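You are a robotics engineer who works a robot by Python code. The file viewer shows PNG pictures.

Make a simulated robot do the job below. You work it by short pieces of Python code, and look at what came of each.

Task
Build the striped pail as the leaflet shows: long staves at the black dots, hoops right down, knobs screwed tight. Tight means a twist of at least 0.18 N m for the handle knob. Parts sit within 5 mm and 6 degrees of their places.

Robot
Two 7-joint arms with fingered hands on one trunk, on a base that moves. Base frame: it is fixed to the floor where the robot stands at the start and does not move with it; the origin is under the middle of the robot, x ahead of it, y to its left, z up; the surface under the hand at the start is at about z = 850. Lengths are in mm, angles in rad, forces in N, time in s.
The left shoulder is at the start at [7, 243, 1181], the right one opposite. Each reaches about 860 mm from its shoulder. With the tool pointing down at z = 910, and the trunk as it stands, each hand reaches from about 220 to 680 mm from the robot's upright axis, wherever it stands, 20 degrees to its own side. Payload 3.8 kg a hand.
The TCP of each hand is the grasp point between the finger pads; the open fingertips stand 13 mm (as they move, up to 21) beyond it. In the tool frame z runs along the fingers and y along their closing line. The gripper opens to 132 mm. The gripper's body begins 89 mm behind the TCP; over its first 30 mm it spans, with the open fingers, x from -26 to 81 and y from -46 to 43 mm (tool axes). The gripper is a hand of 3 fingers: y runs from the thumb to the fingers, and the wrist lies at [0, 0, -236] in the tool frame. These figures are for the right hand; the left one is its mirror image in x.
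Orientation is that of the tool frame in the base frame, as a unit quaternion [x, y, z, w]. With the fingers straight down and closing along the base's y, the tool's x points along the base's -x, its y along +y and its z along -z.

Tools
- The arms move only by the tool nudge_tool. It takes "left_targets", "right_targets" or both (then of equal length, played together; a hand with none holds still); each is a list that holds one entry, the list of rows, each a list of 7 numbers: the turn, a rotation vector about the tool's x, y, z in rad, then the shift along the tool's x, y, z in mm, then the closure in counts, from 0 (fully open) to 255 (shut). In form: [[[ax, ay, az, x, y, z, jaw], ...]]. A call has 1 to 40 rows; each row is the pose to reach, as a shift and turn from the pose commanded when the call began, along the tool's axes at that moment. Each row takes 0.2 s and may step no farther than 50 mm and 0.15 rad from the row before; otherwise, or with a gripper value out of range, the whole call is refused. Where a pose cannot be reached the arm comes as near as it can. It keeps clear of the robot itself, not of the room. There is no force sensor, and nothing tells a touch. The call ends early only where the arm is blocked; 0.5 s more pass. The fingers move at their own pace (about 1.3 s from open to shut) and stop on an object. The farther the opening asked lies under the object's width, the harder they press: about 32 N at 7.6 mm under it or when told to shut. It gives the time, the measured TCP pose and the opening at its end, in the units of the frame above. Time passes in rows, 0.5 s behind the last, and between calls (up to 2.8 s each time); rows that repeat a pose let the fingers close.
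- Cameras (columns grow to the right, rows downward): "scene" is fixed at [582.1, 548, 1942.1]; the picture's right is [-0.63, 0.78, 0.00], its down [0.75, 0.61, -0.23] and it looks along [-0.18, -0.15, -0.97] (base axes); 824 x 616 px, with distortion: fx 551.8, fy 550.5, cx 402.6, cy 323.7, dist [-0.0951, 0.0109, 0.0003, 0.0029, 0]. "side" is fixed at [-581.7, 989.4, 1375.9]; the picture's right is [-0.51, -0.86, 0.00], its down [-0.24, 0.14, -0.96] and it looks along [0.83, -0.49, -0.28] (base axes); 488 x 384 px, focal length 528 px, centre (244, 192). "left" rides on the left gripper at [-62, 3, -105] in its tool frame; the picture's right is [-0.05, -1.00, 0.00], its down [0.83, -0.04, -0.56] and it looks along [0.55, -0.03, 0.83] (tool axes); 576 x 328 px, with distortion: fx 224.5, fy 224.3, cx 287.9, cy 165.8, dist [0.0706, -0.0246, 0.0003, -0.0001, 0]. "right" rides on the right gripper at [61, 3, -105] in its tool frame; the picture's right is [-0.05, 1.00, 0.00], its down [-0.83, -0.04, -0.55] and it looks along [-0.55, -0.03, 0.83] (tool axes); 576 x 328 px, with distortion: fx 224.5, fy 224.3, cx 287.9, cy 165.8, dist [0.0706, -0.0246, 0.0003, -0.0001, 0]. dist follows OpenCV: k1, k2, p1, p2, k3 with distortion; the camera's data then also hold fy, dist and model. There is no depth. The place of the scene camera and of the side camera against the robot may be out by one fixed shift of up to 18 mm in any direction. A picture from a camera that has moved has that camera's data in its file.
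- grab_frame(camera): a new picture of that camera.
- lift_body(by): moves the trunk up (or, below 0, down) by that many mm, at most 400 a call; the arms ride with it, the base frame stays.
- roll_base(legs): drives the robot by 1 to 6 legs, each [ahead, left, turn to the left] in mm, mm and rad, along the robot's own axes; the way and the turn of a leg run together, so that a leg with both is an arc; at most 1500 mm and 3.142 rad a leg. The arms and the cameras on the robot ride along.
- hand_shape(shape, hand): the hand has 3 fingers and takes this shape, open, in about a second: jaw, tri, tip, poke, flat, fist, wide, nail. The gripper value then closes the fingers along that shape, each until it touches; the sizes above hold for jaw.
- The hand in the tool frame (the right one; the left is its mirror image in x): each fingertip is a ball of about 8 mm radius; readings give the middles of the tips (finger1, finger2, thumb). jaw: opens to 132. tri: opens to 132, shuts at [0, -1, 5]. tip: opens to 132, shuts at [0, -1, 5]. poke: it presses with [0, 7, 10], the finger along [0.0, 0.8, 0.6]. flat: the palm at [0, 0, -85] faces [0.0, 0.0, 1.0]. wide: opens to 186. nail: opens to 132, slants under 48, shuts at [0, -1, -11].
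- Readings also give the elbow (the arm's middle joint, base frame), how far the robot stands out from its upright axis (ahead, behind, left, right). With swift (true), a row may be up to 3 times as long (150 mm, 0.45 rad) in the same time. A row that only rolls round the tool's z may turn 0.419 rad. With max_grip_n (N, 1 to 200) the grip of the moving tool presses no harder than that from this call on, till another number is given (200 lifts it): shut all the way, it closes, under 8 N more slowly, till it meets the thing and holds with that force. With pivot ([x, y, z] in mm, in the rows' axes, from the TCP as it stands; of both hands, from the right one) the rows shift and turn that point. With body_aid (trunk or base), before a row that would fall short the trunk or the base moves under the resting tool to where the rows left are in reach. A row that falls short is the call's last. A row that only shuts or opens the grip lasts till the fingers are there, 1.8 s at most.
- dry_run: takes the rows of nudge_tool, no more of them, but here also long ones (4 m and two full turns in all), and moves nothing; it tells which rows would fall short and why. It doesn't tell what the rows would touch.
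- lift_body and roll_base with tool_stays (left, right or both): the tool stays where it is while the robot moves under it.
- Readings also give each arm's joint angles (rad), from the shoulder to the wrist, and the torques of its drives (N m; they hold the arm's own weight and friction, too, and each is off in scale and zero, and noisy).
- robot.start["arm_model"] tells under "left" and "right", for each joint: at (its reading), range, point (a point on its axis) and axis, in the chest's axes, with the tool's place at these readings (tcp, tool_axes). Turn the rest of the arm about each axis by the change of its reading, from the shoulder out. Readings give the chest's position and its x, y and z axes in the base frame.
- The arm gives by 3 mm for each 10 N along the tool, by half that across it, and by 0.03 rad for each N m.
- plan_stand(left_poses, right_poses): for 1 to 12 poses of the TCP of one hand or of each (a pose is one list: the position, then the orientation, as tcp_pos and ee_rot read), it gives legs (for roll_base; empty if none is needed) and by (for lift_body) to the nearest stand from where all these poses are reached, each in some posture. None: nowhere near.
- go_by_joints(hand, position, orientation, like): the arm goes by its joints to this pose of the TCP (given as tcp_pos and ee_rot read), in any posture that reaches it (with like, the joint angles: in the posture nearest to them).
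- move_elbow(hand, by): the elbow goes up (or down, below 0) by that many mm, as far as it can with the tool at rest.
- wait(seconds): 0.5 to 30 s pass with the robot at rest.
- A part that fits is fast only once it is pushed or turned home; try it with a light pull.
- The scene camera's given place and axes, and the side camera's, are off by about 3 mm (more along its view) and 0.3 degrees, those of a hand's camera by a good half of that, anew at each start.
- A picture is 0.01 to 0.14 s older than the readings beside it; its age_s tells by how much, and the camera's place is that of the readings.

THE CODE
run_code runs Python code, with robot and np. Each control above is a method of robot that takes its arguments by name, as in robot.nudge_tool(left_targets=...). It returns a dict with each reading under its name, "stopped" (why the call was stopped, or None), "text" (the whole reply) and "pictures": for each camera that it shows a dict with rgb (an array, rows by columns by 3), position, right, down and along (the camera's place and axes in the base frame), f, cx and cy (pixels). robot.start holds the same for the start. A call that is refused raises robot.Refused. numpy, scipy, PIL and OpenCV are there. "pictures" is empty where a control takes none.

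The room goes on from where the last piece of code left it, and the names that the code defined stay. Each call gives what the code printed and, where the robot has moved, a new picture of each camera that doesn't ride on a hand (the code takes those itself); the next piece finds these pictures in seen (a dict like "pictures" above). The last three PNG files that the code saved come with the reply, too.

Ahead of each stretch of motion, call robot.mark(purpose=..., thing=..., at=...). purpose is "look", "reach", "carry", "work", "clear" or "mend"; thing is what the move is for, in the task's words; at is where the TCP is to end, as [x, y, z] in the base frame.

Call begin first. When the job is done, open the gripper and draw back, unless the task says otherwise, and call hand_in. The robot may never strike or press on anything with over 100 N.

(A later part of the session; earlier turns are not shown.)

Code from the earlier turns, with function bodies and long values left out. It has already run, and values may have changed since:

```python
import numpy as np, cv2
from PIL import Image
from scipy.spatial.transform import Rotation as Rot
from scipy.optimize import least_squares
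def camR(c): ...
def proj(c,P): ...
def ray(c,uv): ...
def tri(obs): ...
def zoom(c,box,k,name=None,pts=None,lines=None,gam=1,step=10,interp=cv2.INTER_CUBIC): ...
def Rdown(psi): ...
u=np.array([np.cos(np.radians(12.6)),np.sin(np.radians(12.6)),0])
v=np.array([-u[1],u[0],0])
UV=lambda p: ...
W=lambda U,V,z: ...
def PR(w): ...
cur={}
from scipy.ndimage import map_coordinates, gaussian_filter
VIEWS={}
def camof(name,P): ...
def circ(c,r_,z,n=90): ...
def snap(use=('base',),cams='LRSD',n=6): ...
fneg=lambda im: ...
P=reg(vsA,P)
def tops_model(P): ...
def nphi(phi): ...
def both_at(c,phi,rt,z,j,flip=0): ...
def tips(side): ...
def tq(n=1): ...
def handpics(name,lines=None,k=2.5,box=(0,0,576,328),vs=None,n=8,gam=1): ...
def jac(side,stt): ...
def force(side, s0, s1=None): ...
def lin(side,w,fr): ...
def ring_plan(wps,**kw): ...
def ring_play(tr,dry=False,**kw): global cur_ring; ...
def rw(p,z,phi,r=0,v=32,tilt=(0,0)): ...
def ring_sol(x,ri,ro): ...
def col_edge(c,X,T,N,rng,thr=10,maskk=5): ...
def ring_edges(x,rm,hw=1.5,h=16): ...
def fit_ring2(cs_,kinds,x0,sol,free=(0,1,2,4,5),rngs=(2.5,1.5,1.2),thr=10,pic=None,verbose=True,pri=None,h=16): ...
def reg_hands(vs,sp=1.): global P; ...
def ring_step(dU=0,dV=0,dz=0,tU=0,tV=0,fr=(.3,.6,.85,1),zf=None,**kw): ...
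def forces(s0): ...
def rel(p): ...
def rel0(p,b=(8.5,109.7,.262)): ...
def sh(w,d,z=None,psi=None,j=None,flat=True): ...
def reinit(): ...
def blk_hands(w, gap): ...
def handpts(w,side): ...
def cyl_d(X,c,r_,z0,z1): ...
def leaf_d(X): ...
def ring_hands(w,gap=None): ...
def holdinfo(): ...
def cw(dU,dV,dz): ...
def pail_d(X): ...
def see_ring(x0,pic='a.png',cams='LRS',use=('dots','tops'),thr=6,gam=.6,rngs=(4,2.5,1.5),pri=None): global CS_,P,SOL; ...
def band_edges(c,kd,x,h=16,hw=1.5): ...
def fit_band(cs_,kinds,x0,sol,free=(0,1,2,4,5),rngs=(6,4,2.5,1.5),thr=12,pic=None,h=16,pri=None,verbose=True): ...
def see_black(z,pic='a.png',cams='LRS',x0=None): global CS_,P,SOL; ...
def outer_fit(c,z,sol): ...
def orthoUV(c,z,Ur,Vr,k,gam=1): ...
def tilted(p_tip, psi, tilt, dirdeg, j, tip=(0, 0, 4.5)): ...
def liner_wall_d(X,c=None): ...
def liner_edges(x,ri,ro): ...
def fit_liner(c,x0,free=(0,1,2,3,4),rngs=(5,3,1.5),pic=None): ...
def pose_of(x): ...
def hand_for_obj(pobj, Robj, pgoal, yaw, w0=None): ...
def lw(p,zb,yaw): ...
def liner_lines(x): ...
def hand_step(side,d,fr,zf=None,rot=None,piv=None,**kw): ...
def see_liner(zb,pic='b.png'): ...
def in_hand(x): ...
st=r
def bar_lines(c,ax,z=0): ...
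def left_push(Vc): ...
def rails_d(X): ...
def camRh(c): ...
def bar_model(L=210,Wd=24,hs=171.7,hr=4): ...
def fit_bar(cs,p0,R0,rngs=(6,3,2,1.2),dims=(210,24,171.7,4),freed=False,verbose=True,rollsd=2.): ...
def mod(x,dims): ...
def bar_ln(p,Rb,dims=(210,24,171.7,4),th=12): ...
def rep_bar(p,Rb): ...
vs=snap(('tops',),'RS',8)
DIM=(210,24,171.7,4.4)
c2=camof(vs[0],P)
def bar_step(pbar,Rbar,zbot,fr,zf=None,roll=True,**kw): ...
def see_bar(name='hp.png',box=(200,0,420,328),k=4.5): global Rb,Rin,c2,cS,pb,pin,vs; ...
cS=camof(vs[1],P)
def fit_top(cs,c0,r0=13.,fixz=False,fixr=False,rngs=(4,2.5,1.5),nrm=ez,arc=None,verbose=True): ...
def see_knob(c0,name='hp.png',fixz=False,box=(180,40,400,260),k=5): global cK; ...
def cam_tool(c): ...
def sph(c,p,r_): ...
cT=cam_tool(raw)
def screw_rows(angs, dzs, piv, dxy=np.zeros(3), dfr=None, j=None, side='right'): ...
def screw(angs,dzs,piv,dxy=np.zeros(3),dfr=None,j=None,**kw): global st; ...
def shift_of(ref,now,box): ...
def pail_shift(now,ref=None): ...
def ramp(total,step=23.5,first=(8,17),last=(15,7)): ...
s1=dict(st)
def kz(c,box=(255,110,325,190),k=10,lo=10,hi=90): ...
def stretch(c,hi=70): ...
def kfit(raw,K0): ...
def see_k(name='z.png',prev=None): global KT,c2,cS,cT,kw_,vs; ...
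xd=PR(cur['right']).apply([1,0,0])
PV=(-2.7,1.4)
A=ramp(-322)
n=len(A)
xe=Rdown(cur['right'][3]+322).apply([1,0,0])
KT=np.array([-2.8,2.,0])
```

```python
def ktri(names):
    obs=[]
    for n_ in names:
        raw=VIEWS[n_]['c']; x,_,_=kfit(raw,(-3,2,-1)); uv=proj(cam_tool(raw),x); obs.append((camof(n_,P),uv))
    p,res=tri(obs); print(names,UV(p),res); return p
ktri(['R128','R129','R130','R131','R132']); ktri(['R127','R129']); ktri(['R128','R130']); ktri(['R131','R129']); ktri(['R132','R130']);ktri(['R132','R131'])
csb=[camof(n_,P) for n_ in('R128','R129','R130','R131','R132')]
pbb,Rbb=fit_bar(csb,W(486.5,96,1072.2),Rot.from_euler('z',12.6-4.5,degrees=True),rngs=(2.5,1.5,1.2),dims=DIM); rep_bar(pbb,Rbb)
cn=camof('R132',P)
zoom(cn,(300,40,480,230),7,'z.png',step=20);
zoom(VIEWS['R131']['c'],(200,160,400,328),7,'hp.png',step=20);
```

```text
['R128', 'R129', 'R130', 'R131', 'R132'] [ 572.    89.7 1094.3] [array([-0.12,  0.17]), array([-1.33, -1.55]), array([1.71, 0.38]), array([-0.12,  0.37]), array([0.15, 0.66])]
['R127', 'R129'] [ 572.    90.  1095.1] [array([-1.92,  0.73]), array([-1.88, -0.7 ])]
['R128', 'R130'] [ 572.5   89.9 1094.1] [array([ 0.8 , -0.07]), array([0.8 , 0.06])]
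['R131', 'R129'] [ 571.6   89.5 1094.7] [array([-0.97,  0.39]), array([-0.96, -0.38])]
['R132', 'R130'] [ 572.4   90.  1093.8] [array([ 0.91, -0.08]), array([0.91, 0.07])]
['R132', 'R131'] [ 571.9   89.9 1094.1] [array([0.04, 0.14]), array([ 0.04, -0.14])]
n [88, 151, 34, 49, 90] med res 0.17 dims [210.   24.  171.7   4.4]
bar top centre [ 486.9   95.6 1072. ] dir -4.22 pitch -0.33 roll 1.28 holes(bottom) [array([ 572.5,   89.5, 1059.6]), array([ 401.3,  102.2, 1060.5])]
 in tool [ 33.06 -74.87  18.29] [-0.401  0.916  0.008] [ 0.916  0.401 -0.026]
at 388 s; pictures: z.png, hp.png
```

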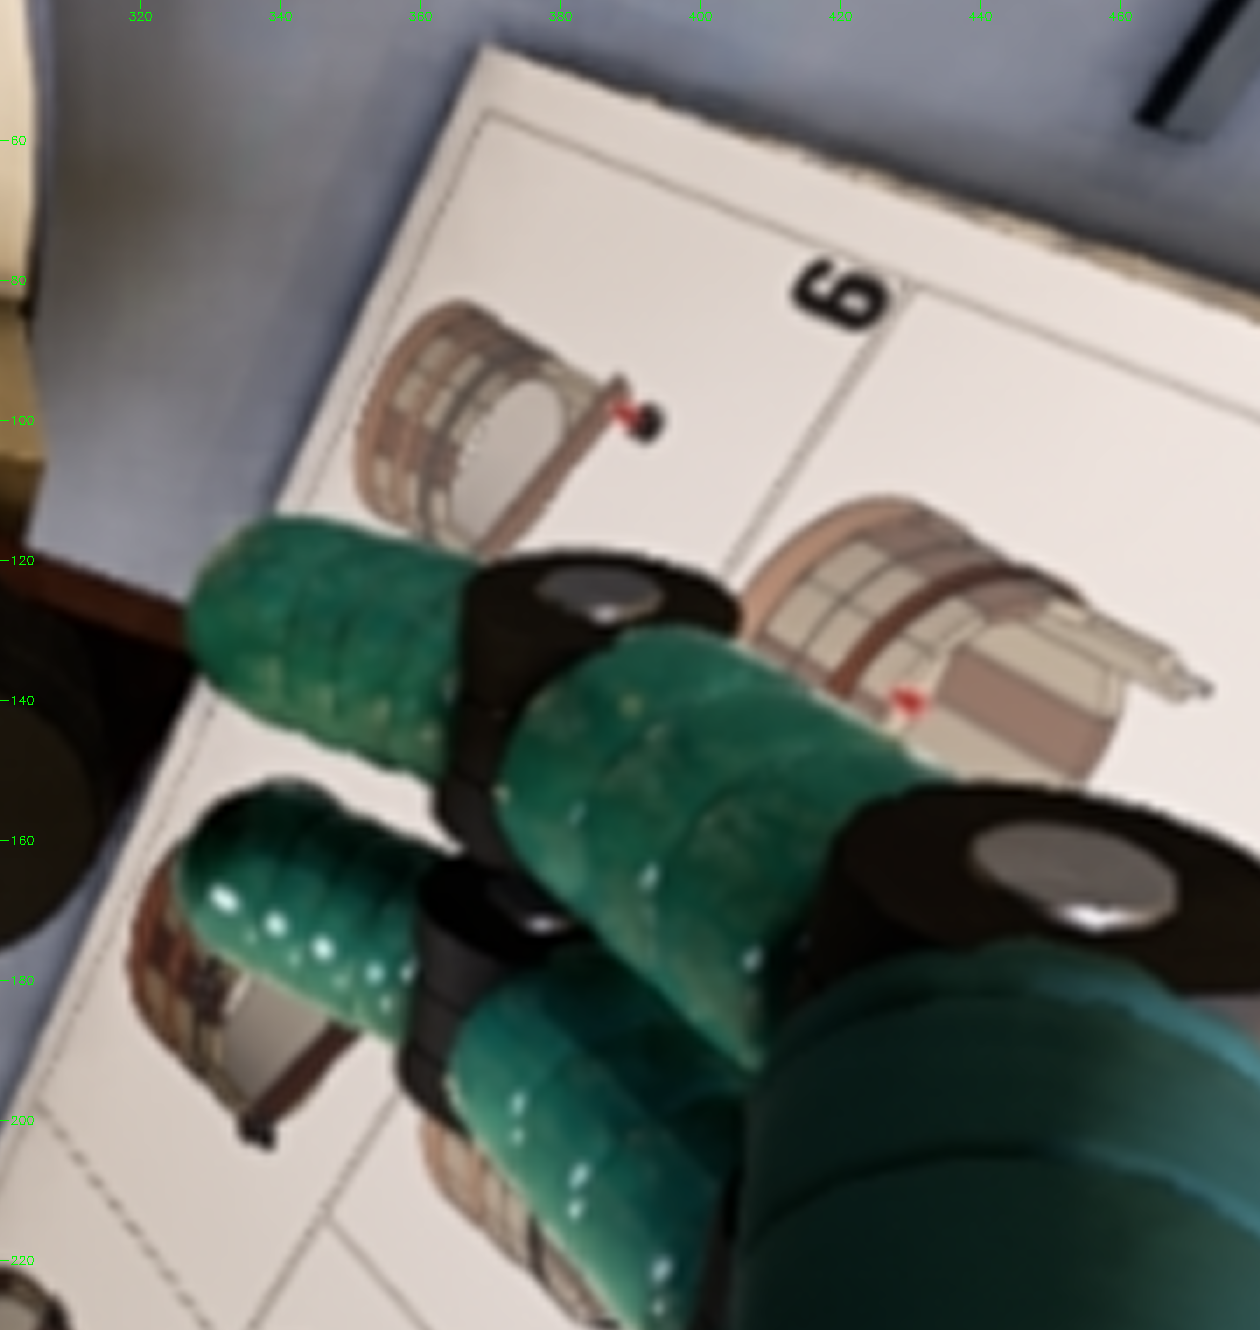

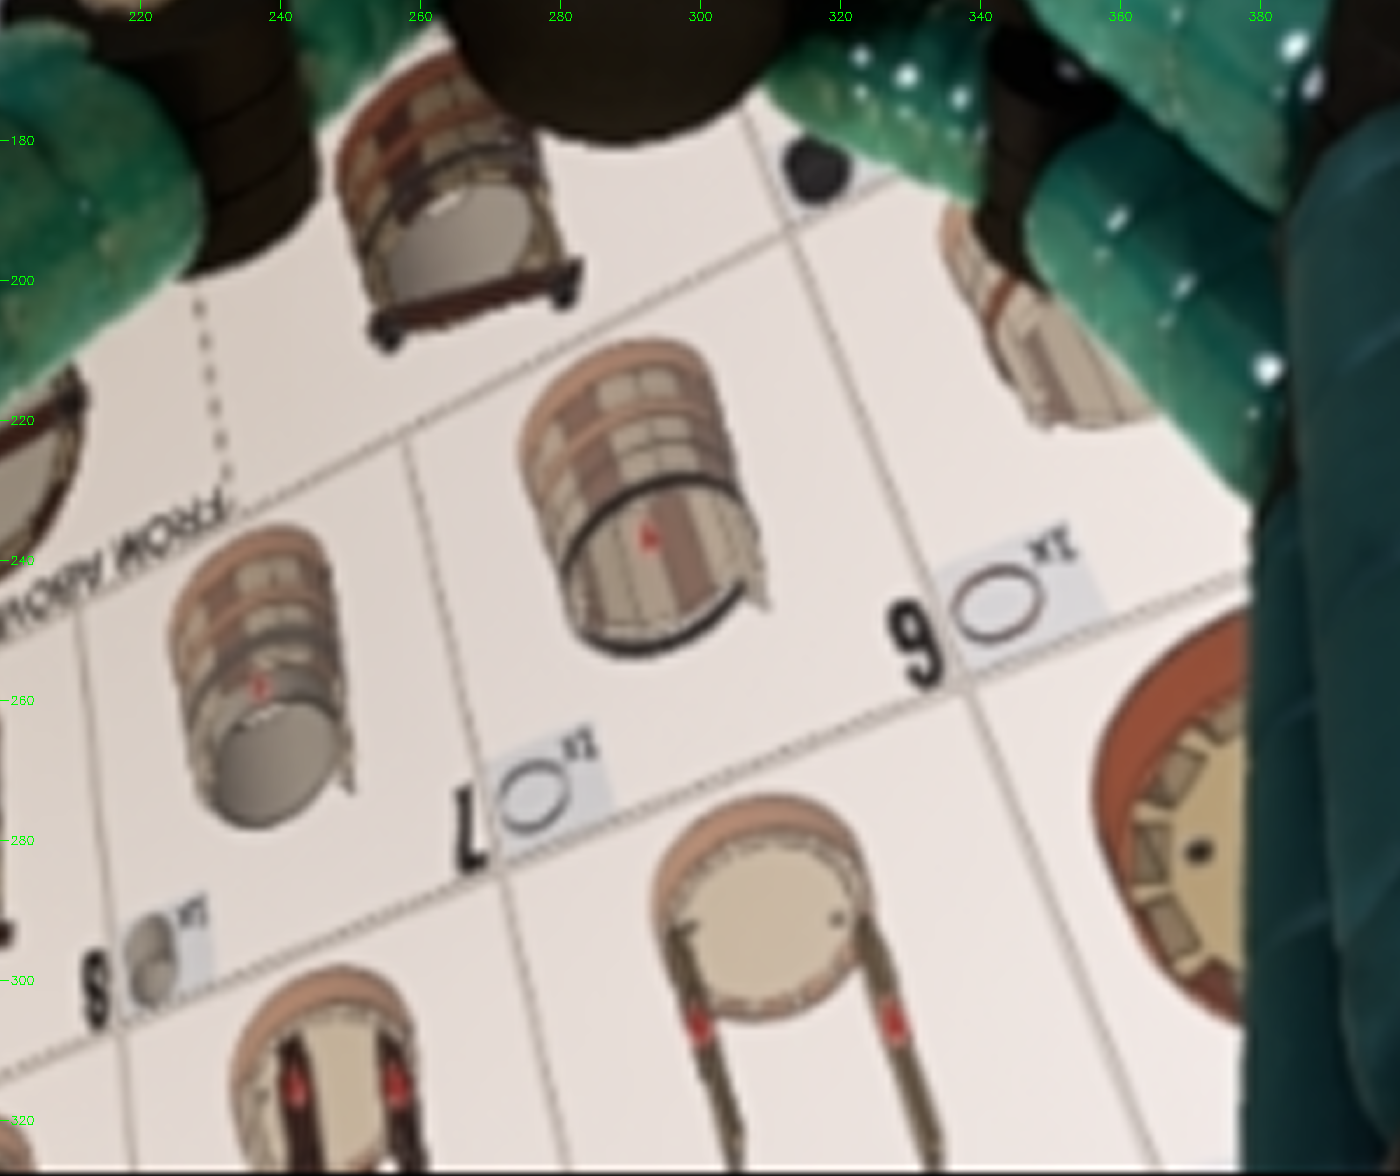

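```python
PV=(-1.0,1.9); s1=dict(st)
r=screw([0,0],[1.5,1.5],PV,j=[185,255],max_grip_n=7)
s2=dict(st); forces(s1)
A=ramp(112,first=(8,19),last=(12,)); n=len(A)
r=screw(A,[-1.8,-3]+list(np.linspace(-3.2,-4,n-2)),PV)
forces(s1); KT=np.array([-2.8,2.,-1]); see_k()
```

```text
t 389.8 stopped None base [30.5, 393.8, 0.24] chest [12.8, 392.0, 1184.0]
right UV [ 569.1   89.3 1091.3] err [-0.8 -1.2 -0.3] rot [ 0.24 -0.56 -0.25] open 22.7 elbow [ 333.1  -90.9 1313.3] q [1.864, 1.381, -1.501, 1.738, -1.227, 1.587, -2.723]
dF {'left': array([0.1, 0. , 0.8]), 'right': array([-0.1, -0.4,  0.4])} z err [np.float64(0.7), np.float64(-0.3)]
t 391.7 stopped None base [30.5, 393.8, 0.24] chest [12.2, 391.8, 1184.4]
right UV [ 573.    91.9 1086.8] err [-0.4 -0.  -0.7] rot [ 0.09 -0.21 -0.13] open 21.1 elbow [ 334.7  -84.8 1329.4] q [1.962, 1.361, -1.653, 1.717, -1.183, 1.527, -0.796]
dF {'left': array([-0.2,  0.2,  1.1]), 'right': array([-0.3, -0. , -0.1])} z err [np.float64(0.7), np.float64(-0.7)]
R133 [1.5, -0.1, 1.6, -0.7, -0.6, 0.1] 
knob in tool [-3.9   2.15 -2.91] 53 knob top [ 570.7   89.7 1092.1] tcp by cam [ 574.7   91.6 1089.2] tips [[12.0, 17.1, 5.2], [-12.1, 18.8, 5.5], [0.0, -18.2, 4.2]] tq7 0.13
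far bar end [ 1.  -0.1] 0.96; base +V [ 0.4 -0. ] 0.98; rim +V [-0.2 -0.5] 0.99;
at 392 s; pictures: scene, side, z.png
```

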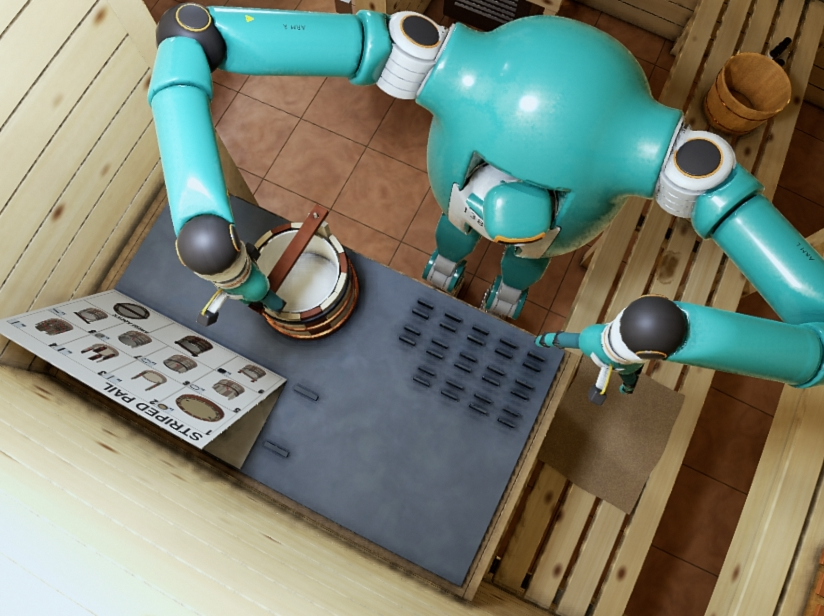

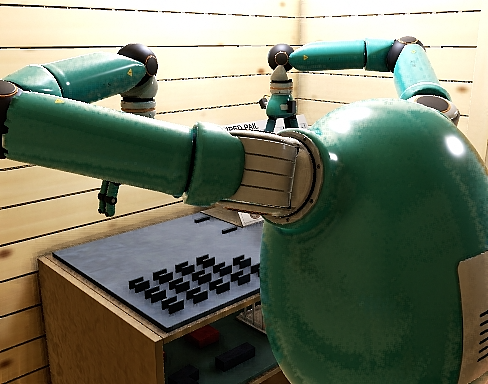

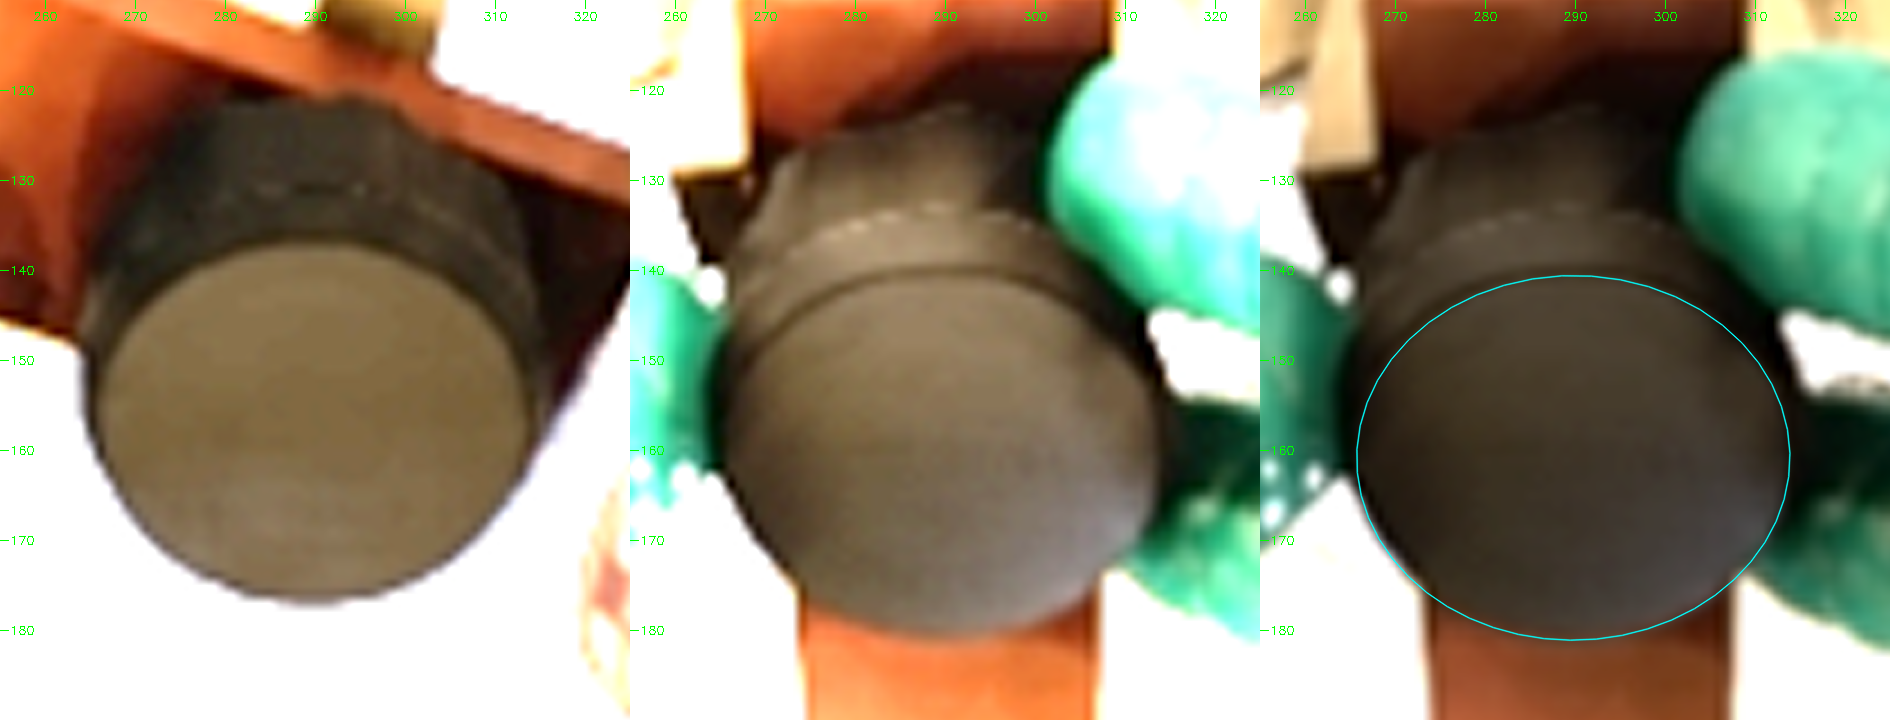

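```python
def kheight(n_,S):
    raw=VIEWS[n_]['c']; x,_,_=kfit(raw,(-3,2,-1)); uv=proj(cam_tool(raw),x); c=camof(n_,P); rv=ray(c,uv)
    t=((S-c['position'])[:2]@rv[:2])/(rv[:2]@rv[:2]); p=c['position']+rv*t
    return round(float(p[2]),1),round(float(np.cross(rv[:2]/np.linalg.norm(rv[:2]),(p-S)[:2])),1)
A=ramp(62,first=(8,19),last=(13,)); n=len(A)
r=screw(A,list(np.linspace(-.5,-1,n)),PV,dxy=-u*.5,dfr=[1]*n)
forces(s1); see_k()
for i in range(127,135): print(i,kheight('R%d'%i,W(572.5,89.5,0)))
```

```text
t 393.0 stopped None base [30.5, 393.8, 0.24] chest [12.9, 391.9, 1183.9]
right UV [ 574.2   89.4 1088. ] err [ 0.4 -0.5  1.5] rot [ 0.24 -0.31 -0.1 ] open 21.8 elbow [ 329.2  -82.7 1339.1] q [2.056, 1.363, -1.782, 1.719, -1.147, 1.473, 0.258]
dF {'left': array([ 0.3,  0.1, -0.2]), 'right': array([-0.4, -0. , -2.7])} z err [np.float64(0.9), np.float64(1.5)]
R134 [2.5, 0.3, 0.6, -0.3, 2.6, -0.1] 
knob in tool [-4.43  2.28 -1.96] 62 knob top [ 571.9   91.9 1090.9] tcp by cam [ 575.8   88.9 1088.9] tips [[11.7, 16.9, 3.3], [-12.1, 18.8, 5.5], [0.0, -18.2, 4.2]] tq7 0.15
far bar end [ 1.3 -0.2] 0.95; base +V [0.3 0. ] 0.98; rim +V [-0.2 -0.6] 0.98; 
127 (1093.2, 1.1)
128 (1093.6, -0.3)
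129 (1096.6, 0.5)
130 (1094.5, -0.6)
131 (1093.1, -0.0)
132 (1093.1, -0.5)
133 (1094.9, 0.0)
134 (1094.7, -0.4)
at 393 s; pictures: scene, side, z.png
```

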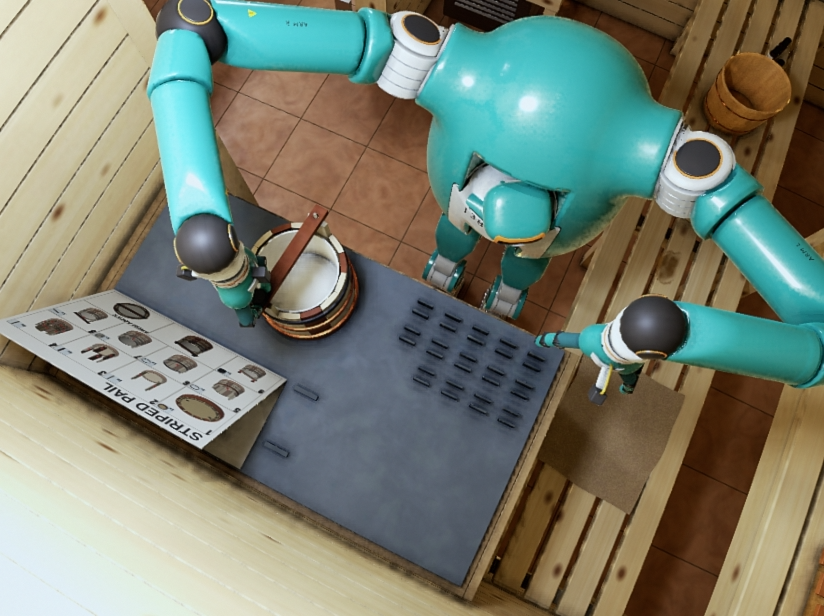

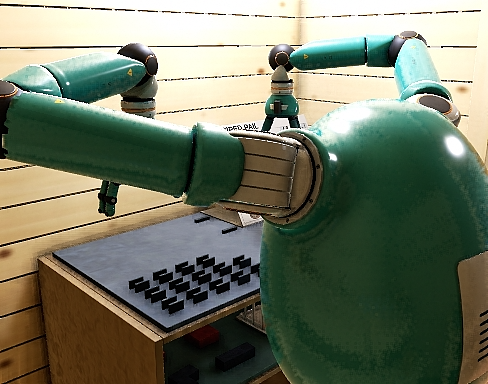

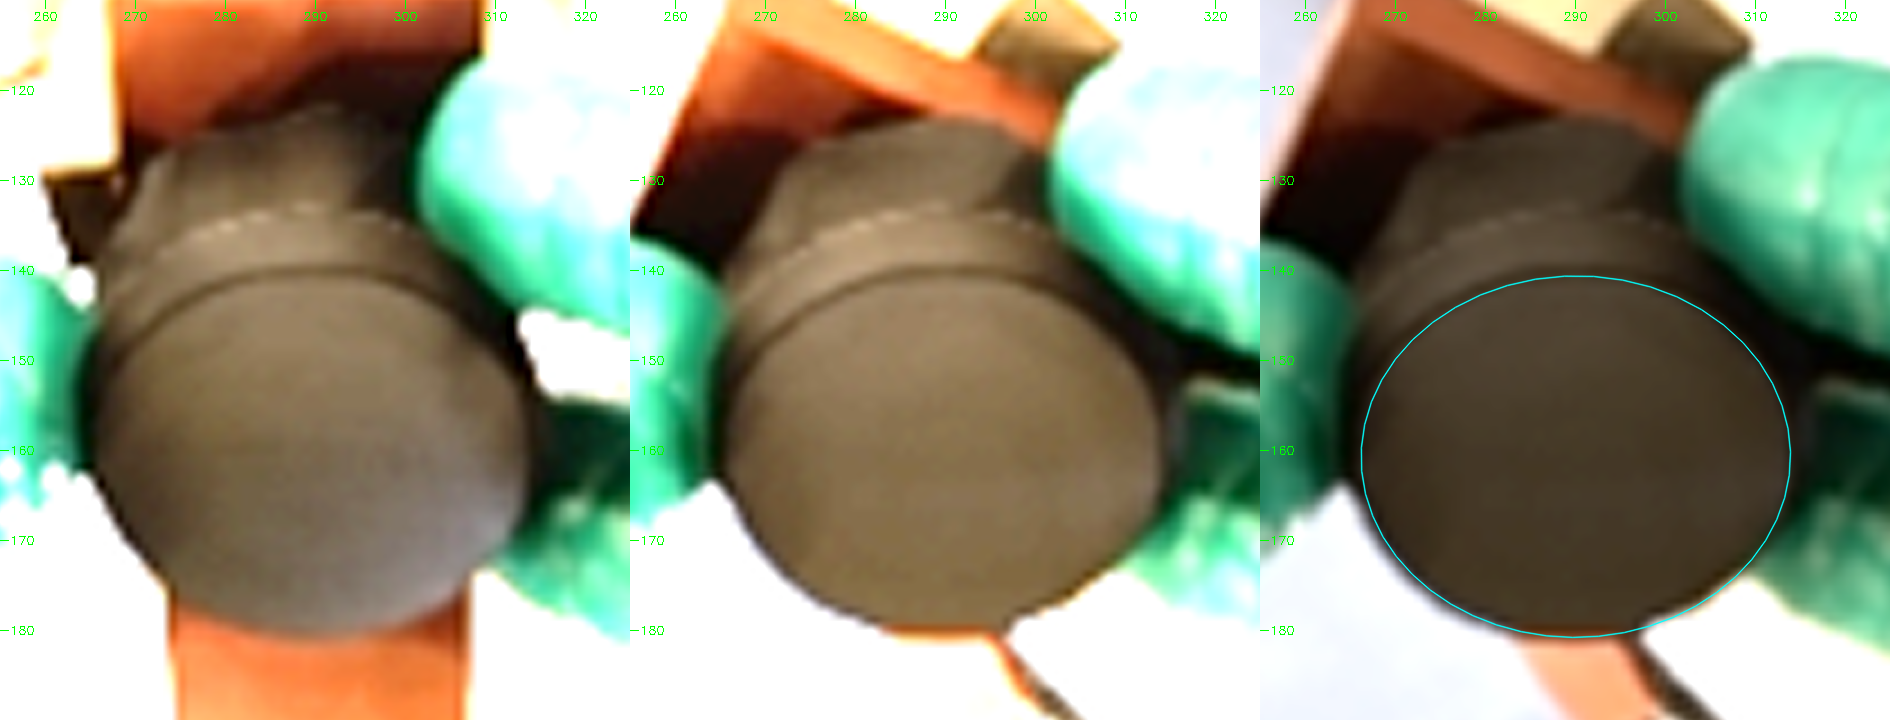

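```python
s3=dict(st)
r=screw([0,0],[2.5,5],PV)
forces(s1); see_k(); print(kheight(vs[0],W(572.5,89.5,0)))
```

```text
t 393.8 stopped None base [30.5, 393.8, 0.24] chest [12.9, 391.9, 1183.9]
right UV [ 572.5   90.6 1091.2] err [-1.6  0.3 -0.3] rot [ 0.24 -0.31  0.05] open 20.6 elbow [ 329.6  -78.5 1342.5] q [2.061, 1.361, -1.775, 1.716, -1.143, 1.484, 0.257]
dF {'left': array([0.1, 0.1, 0.7]), 'right': array([0.3, 0. , 2.2])} z err [np.float64(1.7), np.float64(-0.3)]
R135 [2.6, -0.2, 0.8, -0.7, 2.0, -0.2] 
knob in tool [-4.59  2.41 -0.67] 64 knob top [ 571.    93.3 1092.9] tcp by cam [ 575.1   90.2 1092.3] tips [[12.0, 17.2, 5.1], [-12.1, 18.8, 5.5], [0.0, -18.2, 4.2]] tq7 0.11
far bar end [ 0.9 -0.1] 0.97; base +V [ 0.4 -0.3] 0.98; rim +V [ 0.  -0.1] 0.99; 
(1099.3, -0.2)
at 394 s; pictures: scene, side, z.png
```

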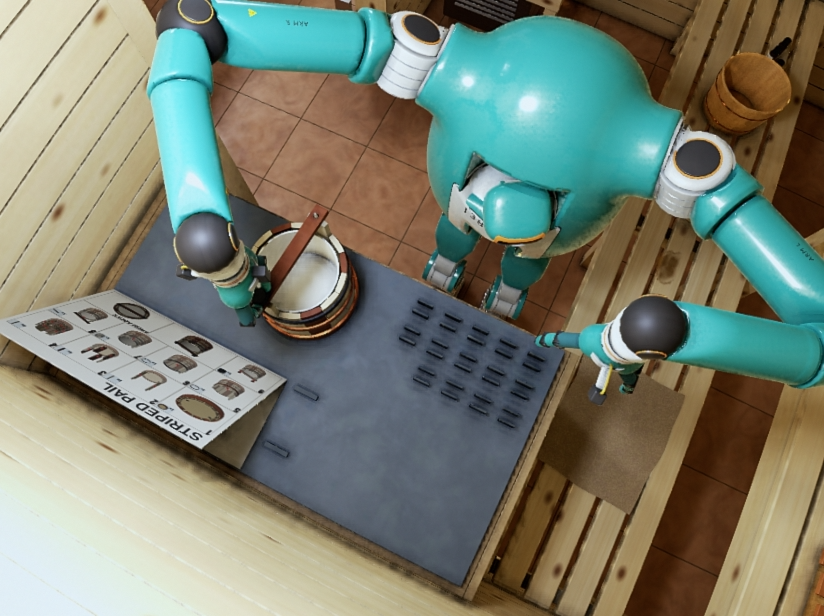

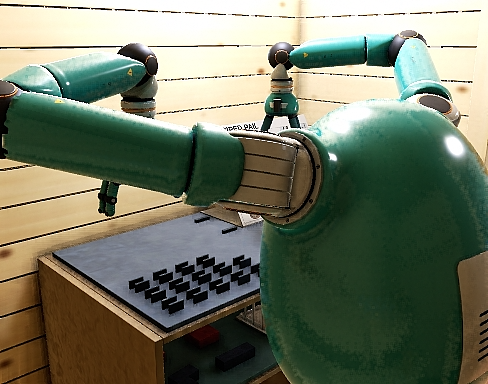

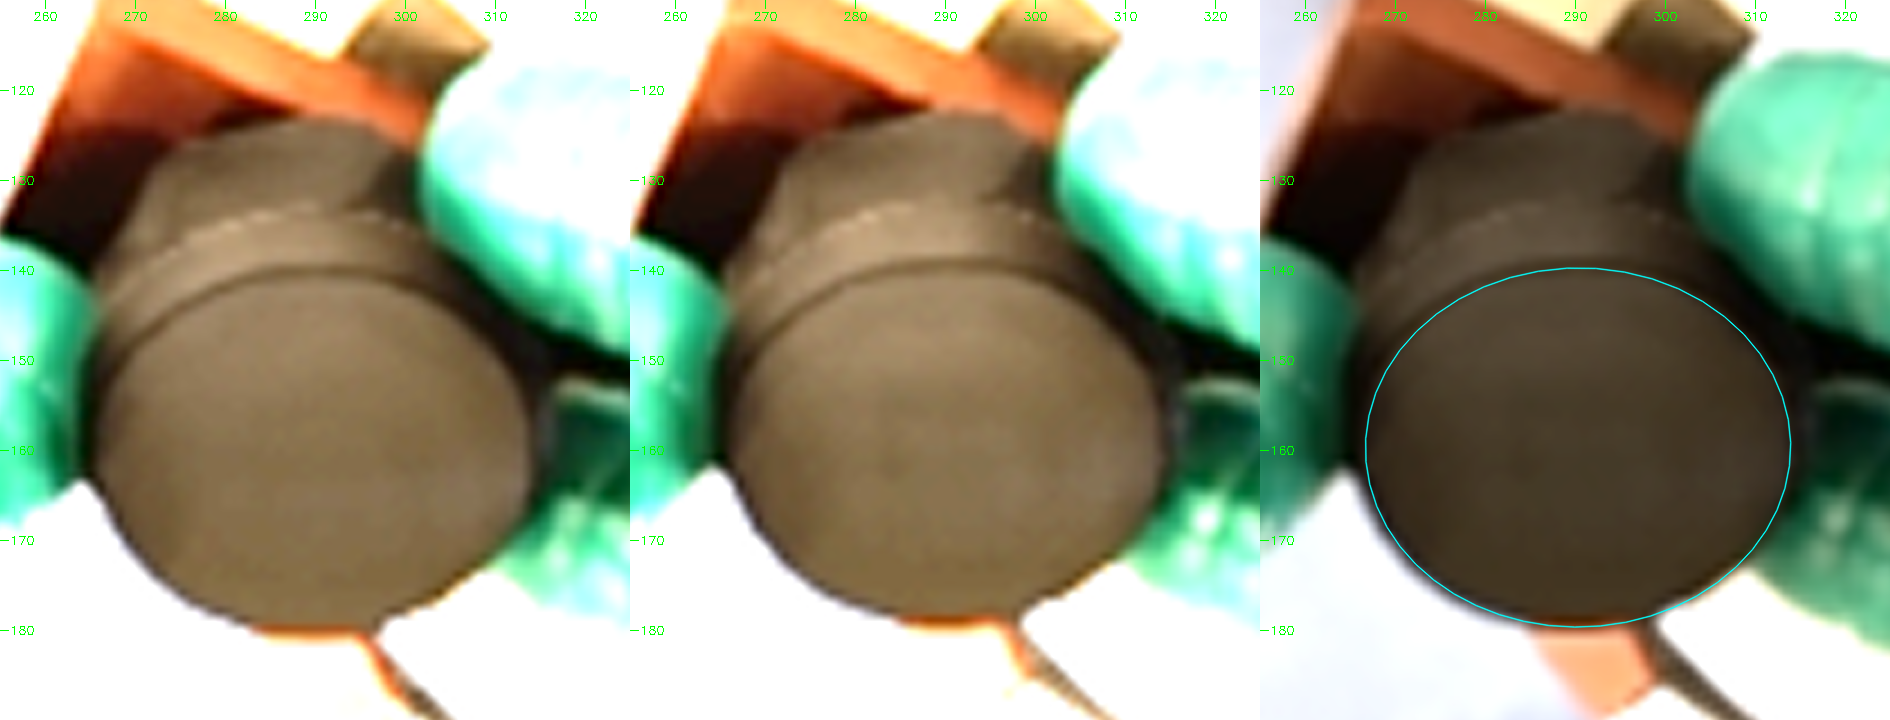

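```python
a=camof('R134',P); b=camof('R135',P)
ga=cv2.cvtColor(a['rgb'],cv2.COLOR_RGB2GRAY); gb=cv2.cvtColor(b['rgb'],cv2.COLOR_RGB2GRAY)
d=dict(a); d['rgb']=np.dstack([ga,gb,gb])
zoom(d,(180,0,520,220),5,'z.png',step=20)
a=camof('S134',P); b=camof('S135',P)
ga=cv2.cvtColor(a['rgb'],cv2.COLOR_RGB2GRAY); gb=cv2.cvtColor(b['rgb'],cv2.COLOR_RGB2GRAY)
d=dict(a); d['rgb']=np.dstack([ga,gb,gb])
Image.fromarray(np.hstack([zoom(d,(225,190,375,350),6,step=20),zoom(b,(225,190,375,350),6,step=20)])).save('hp.png')
zoom(camof('R135',P),(180,0,520,220),5,'z2.png',step=20);
```

```text
at 394 s; pictures: z.png, hp.png, z2.png
```

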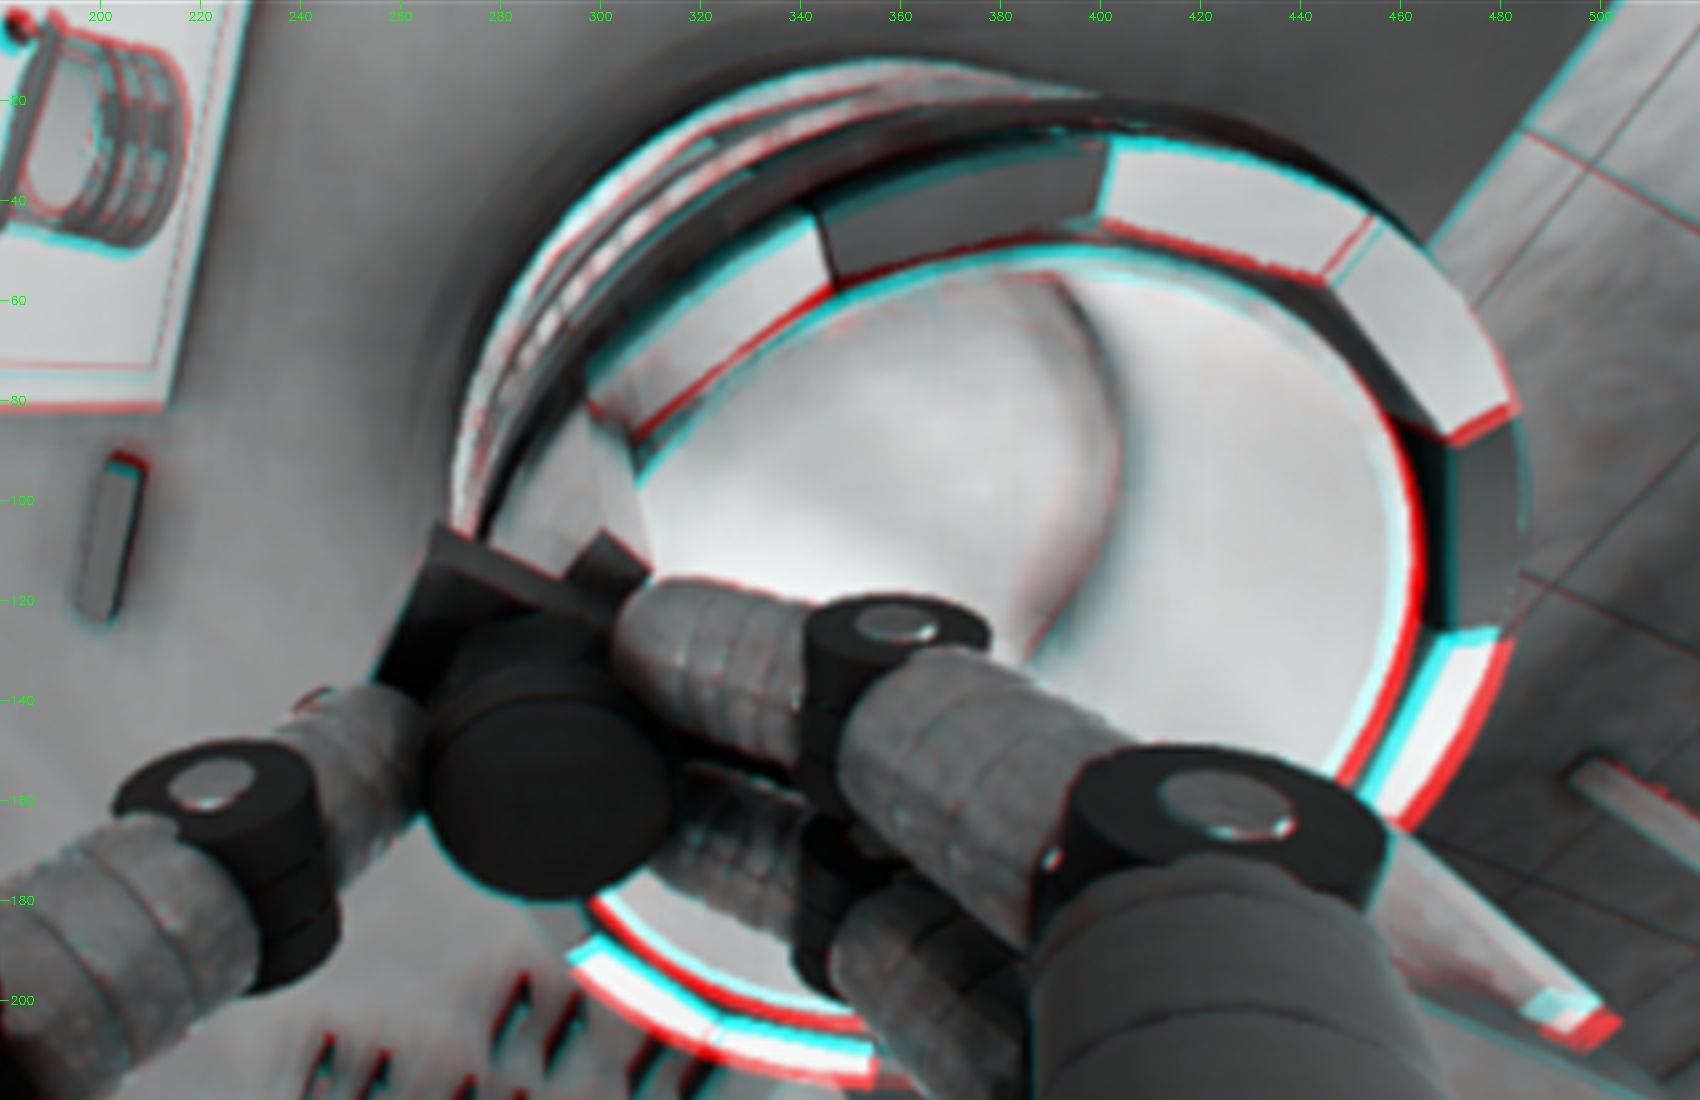

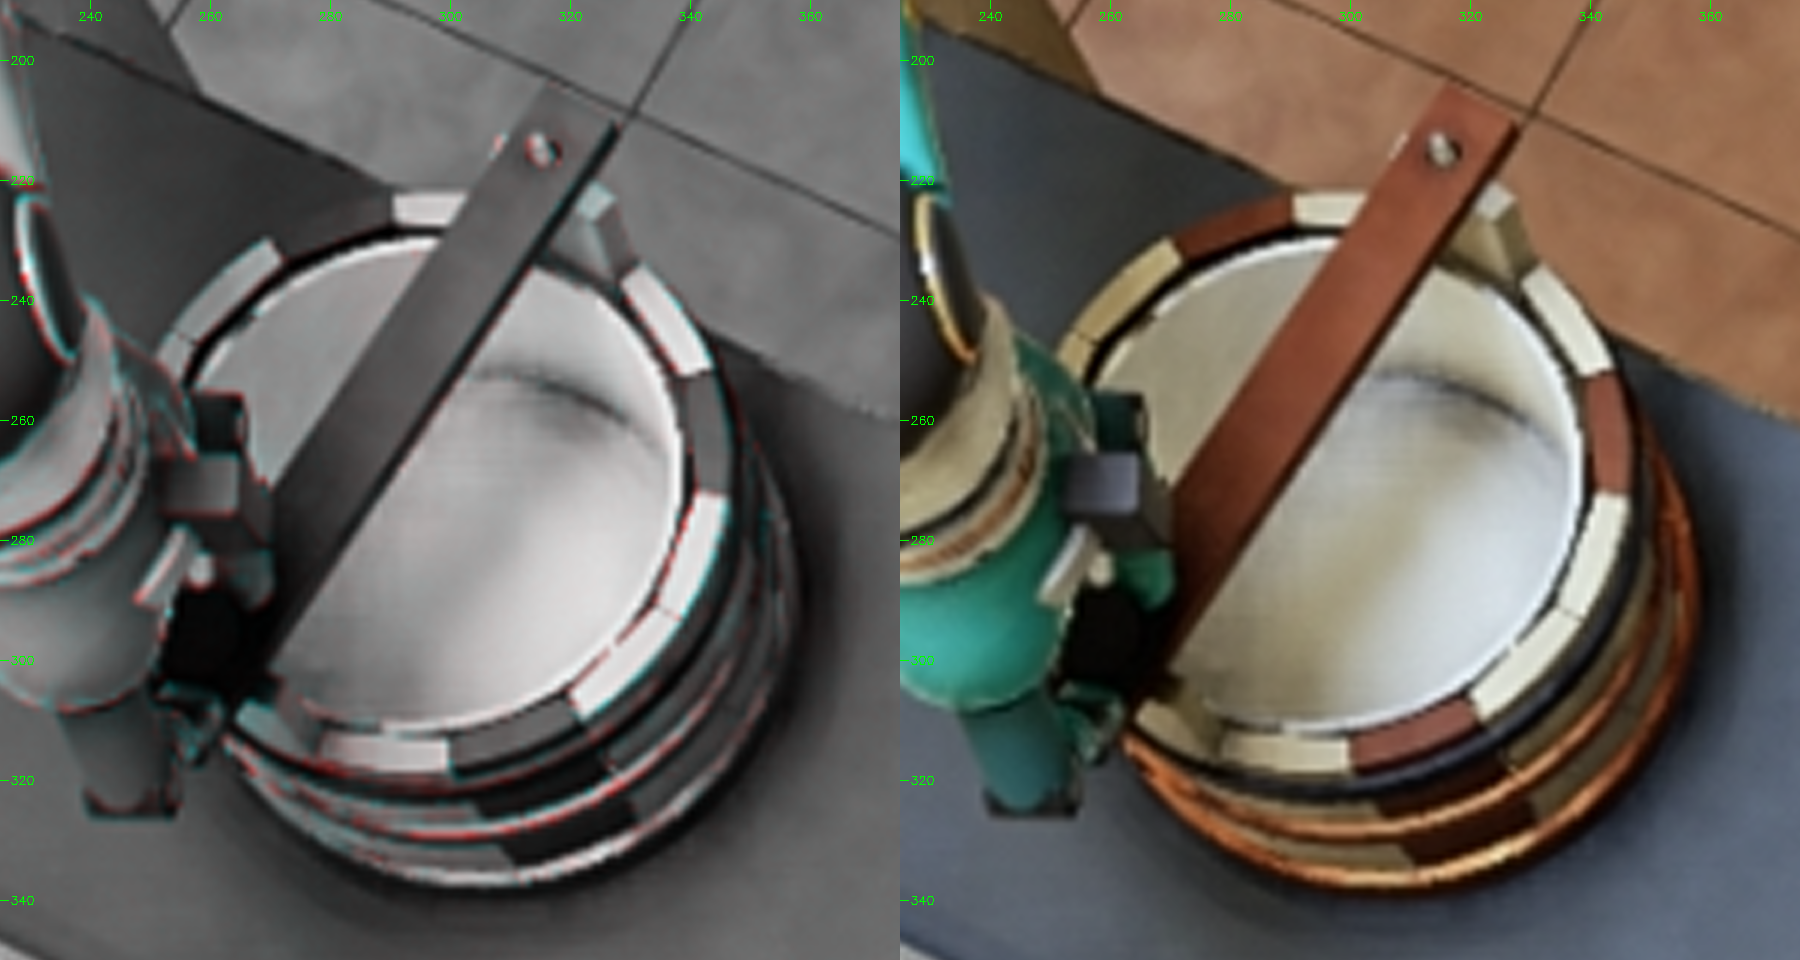

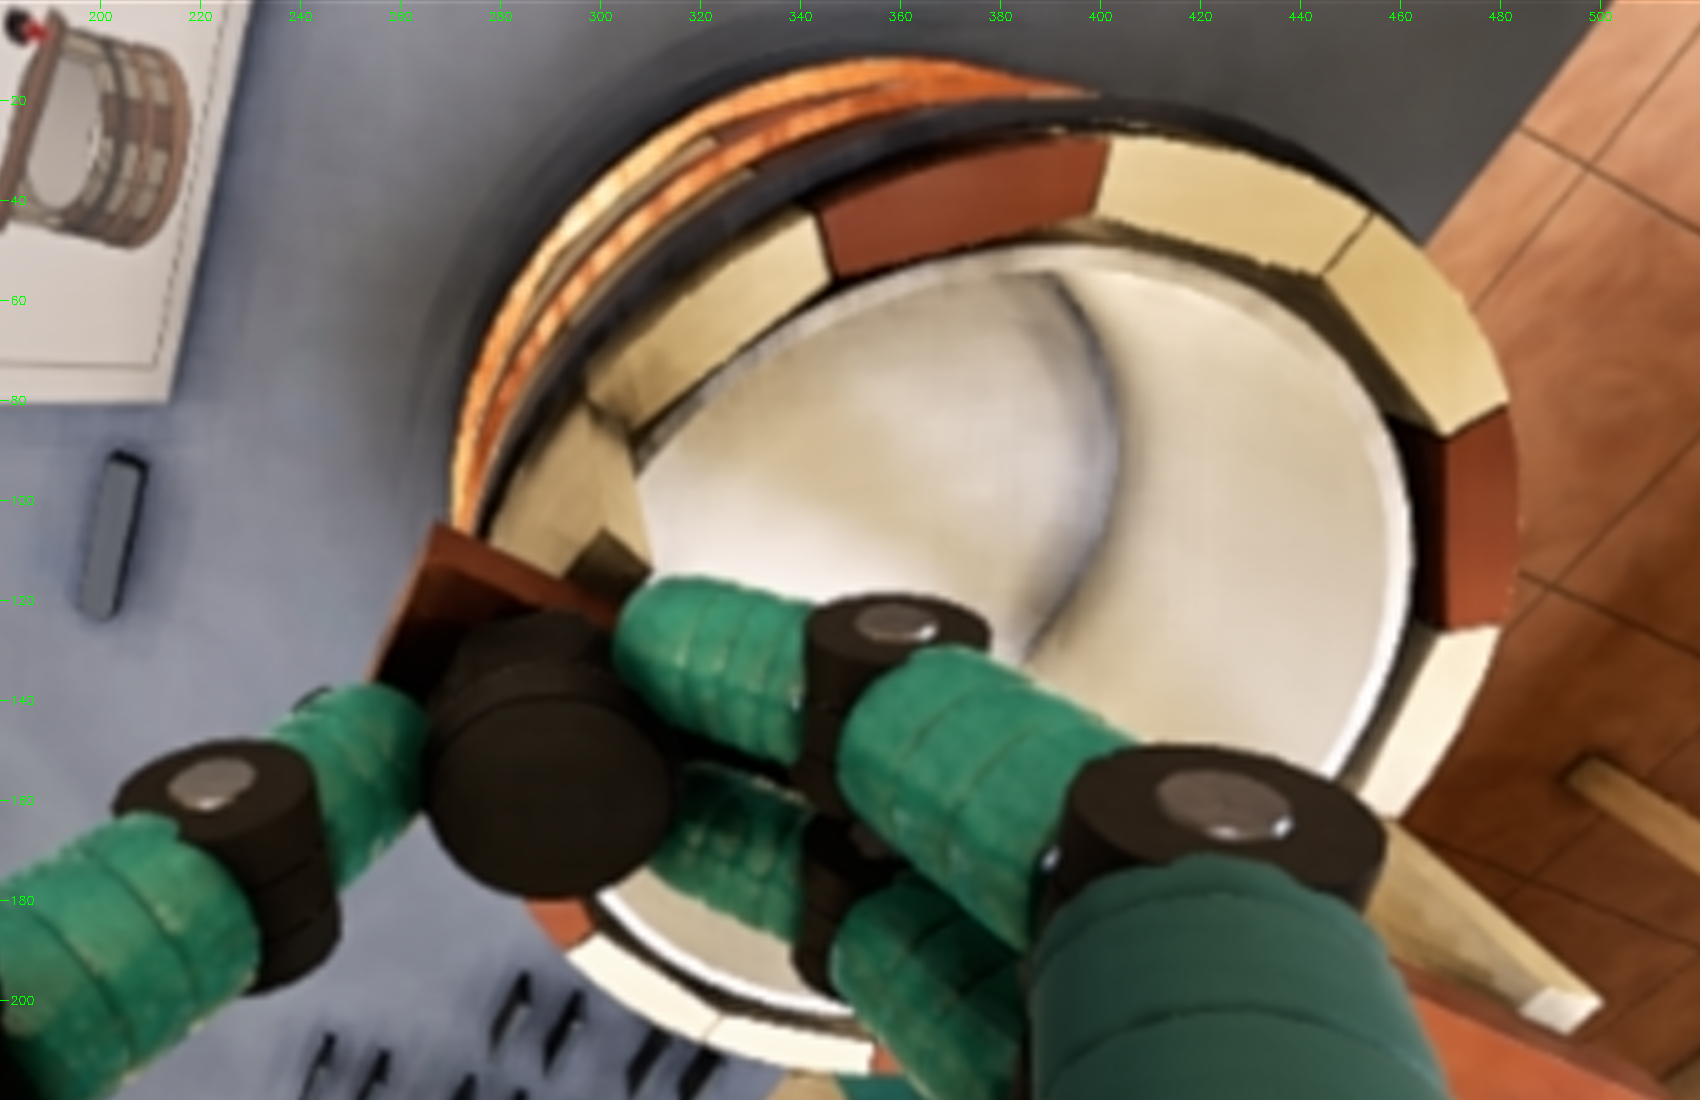

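```python
PV=(-2.2,1.9)
A=ramp(148,first=(8,19),last=(16,8)); n=len(A)
r=screw([0,0]+A,[-3,-5.8]+list(np.linspace(-6,-6.3,n)),PV,dxy=-u*.3-v*.6,dfr=[1]*(n+2))
forces(s1); see_k(); print(kheight(vs[0],W(572.5,89.5,0)))
a=camof('S127',P); b=cS
ga=cv2.cvtColor(a['rgb'],cv2.COLOR_RGB2GRAY); gb=cv2.cvtColor(b['rgb'],cv2.COLOR_RGB2GRAY)
d=dict(a); d['rgb']=np.dstack([ga,gb,gb])
Image.fromarray(np.hstack([zoom(d,(225,190,375,350),6,step=20),zoom(b,(225,190,375,350),6,step=20)])).save('hp.png')
```

```text
t 396.4 stopped None base [30.5, 393.8, 0.24] chest [11.2, 392.5, 1185.1]
right UV [ 569.5   89.5 1086.2] err [ 1.5 -0.2  0.9] rot [ 0.34 -0.39 -0.04] open 21.6 elbow [ 318.8  -66.4 1373.9] q [2.239, 1.326, -2.063, 1.733, -1.054, 1.353, 2.791]
dF {'left': array([-0.4,  0.1,  2.4]), 'right': array([ 0.4, -0.1, -3. ])} z err [np.float64(-0.1), np.float64(0.9)]
R136 [-0.7, 0.2, 1.6, 0.4, -0.1, -0.0] 
knob in tool [-3.72  1.98 -3.04] 64 knob top [ 572.7   89.6 1090.7] tcp by cam [ 568.5   89.9 1087.7] tips [[12.0, 17.2, 5.1], [-12.1, 18.8, 5.5], [0.0, -18.2, 4.2]] tq7 0.2
far bar end [ 0.9 -0.1] 0.97; base +V [ 0.5 -0. ] 0.97; rim +V [-0.1 -0.4] 0.99; 
(1090.8, 0.2)
at 396 s; pictures: scene, side, z.png, hp.png
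```

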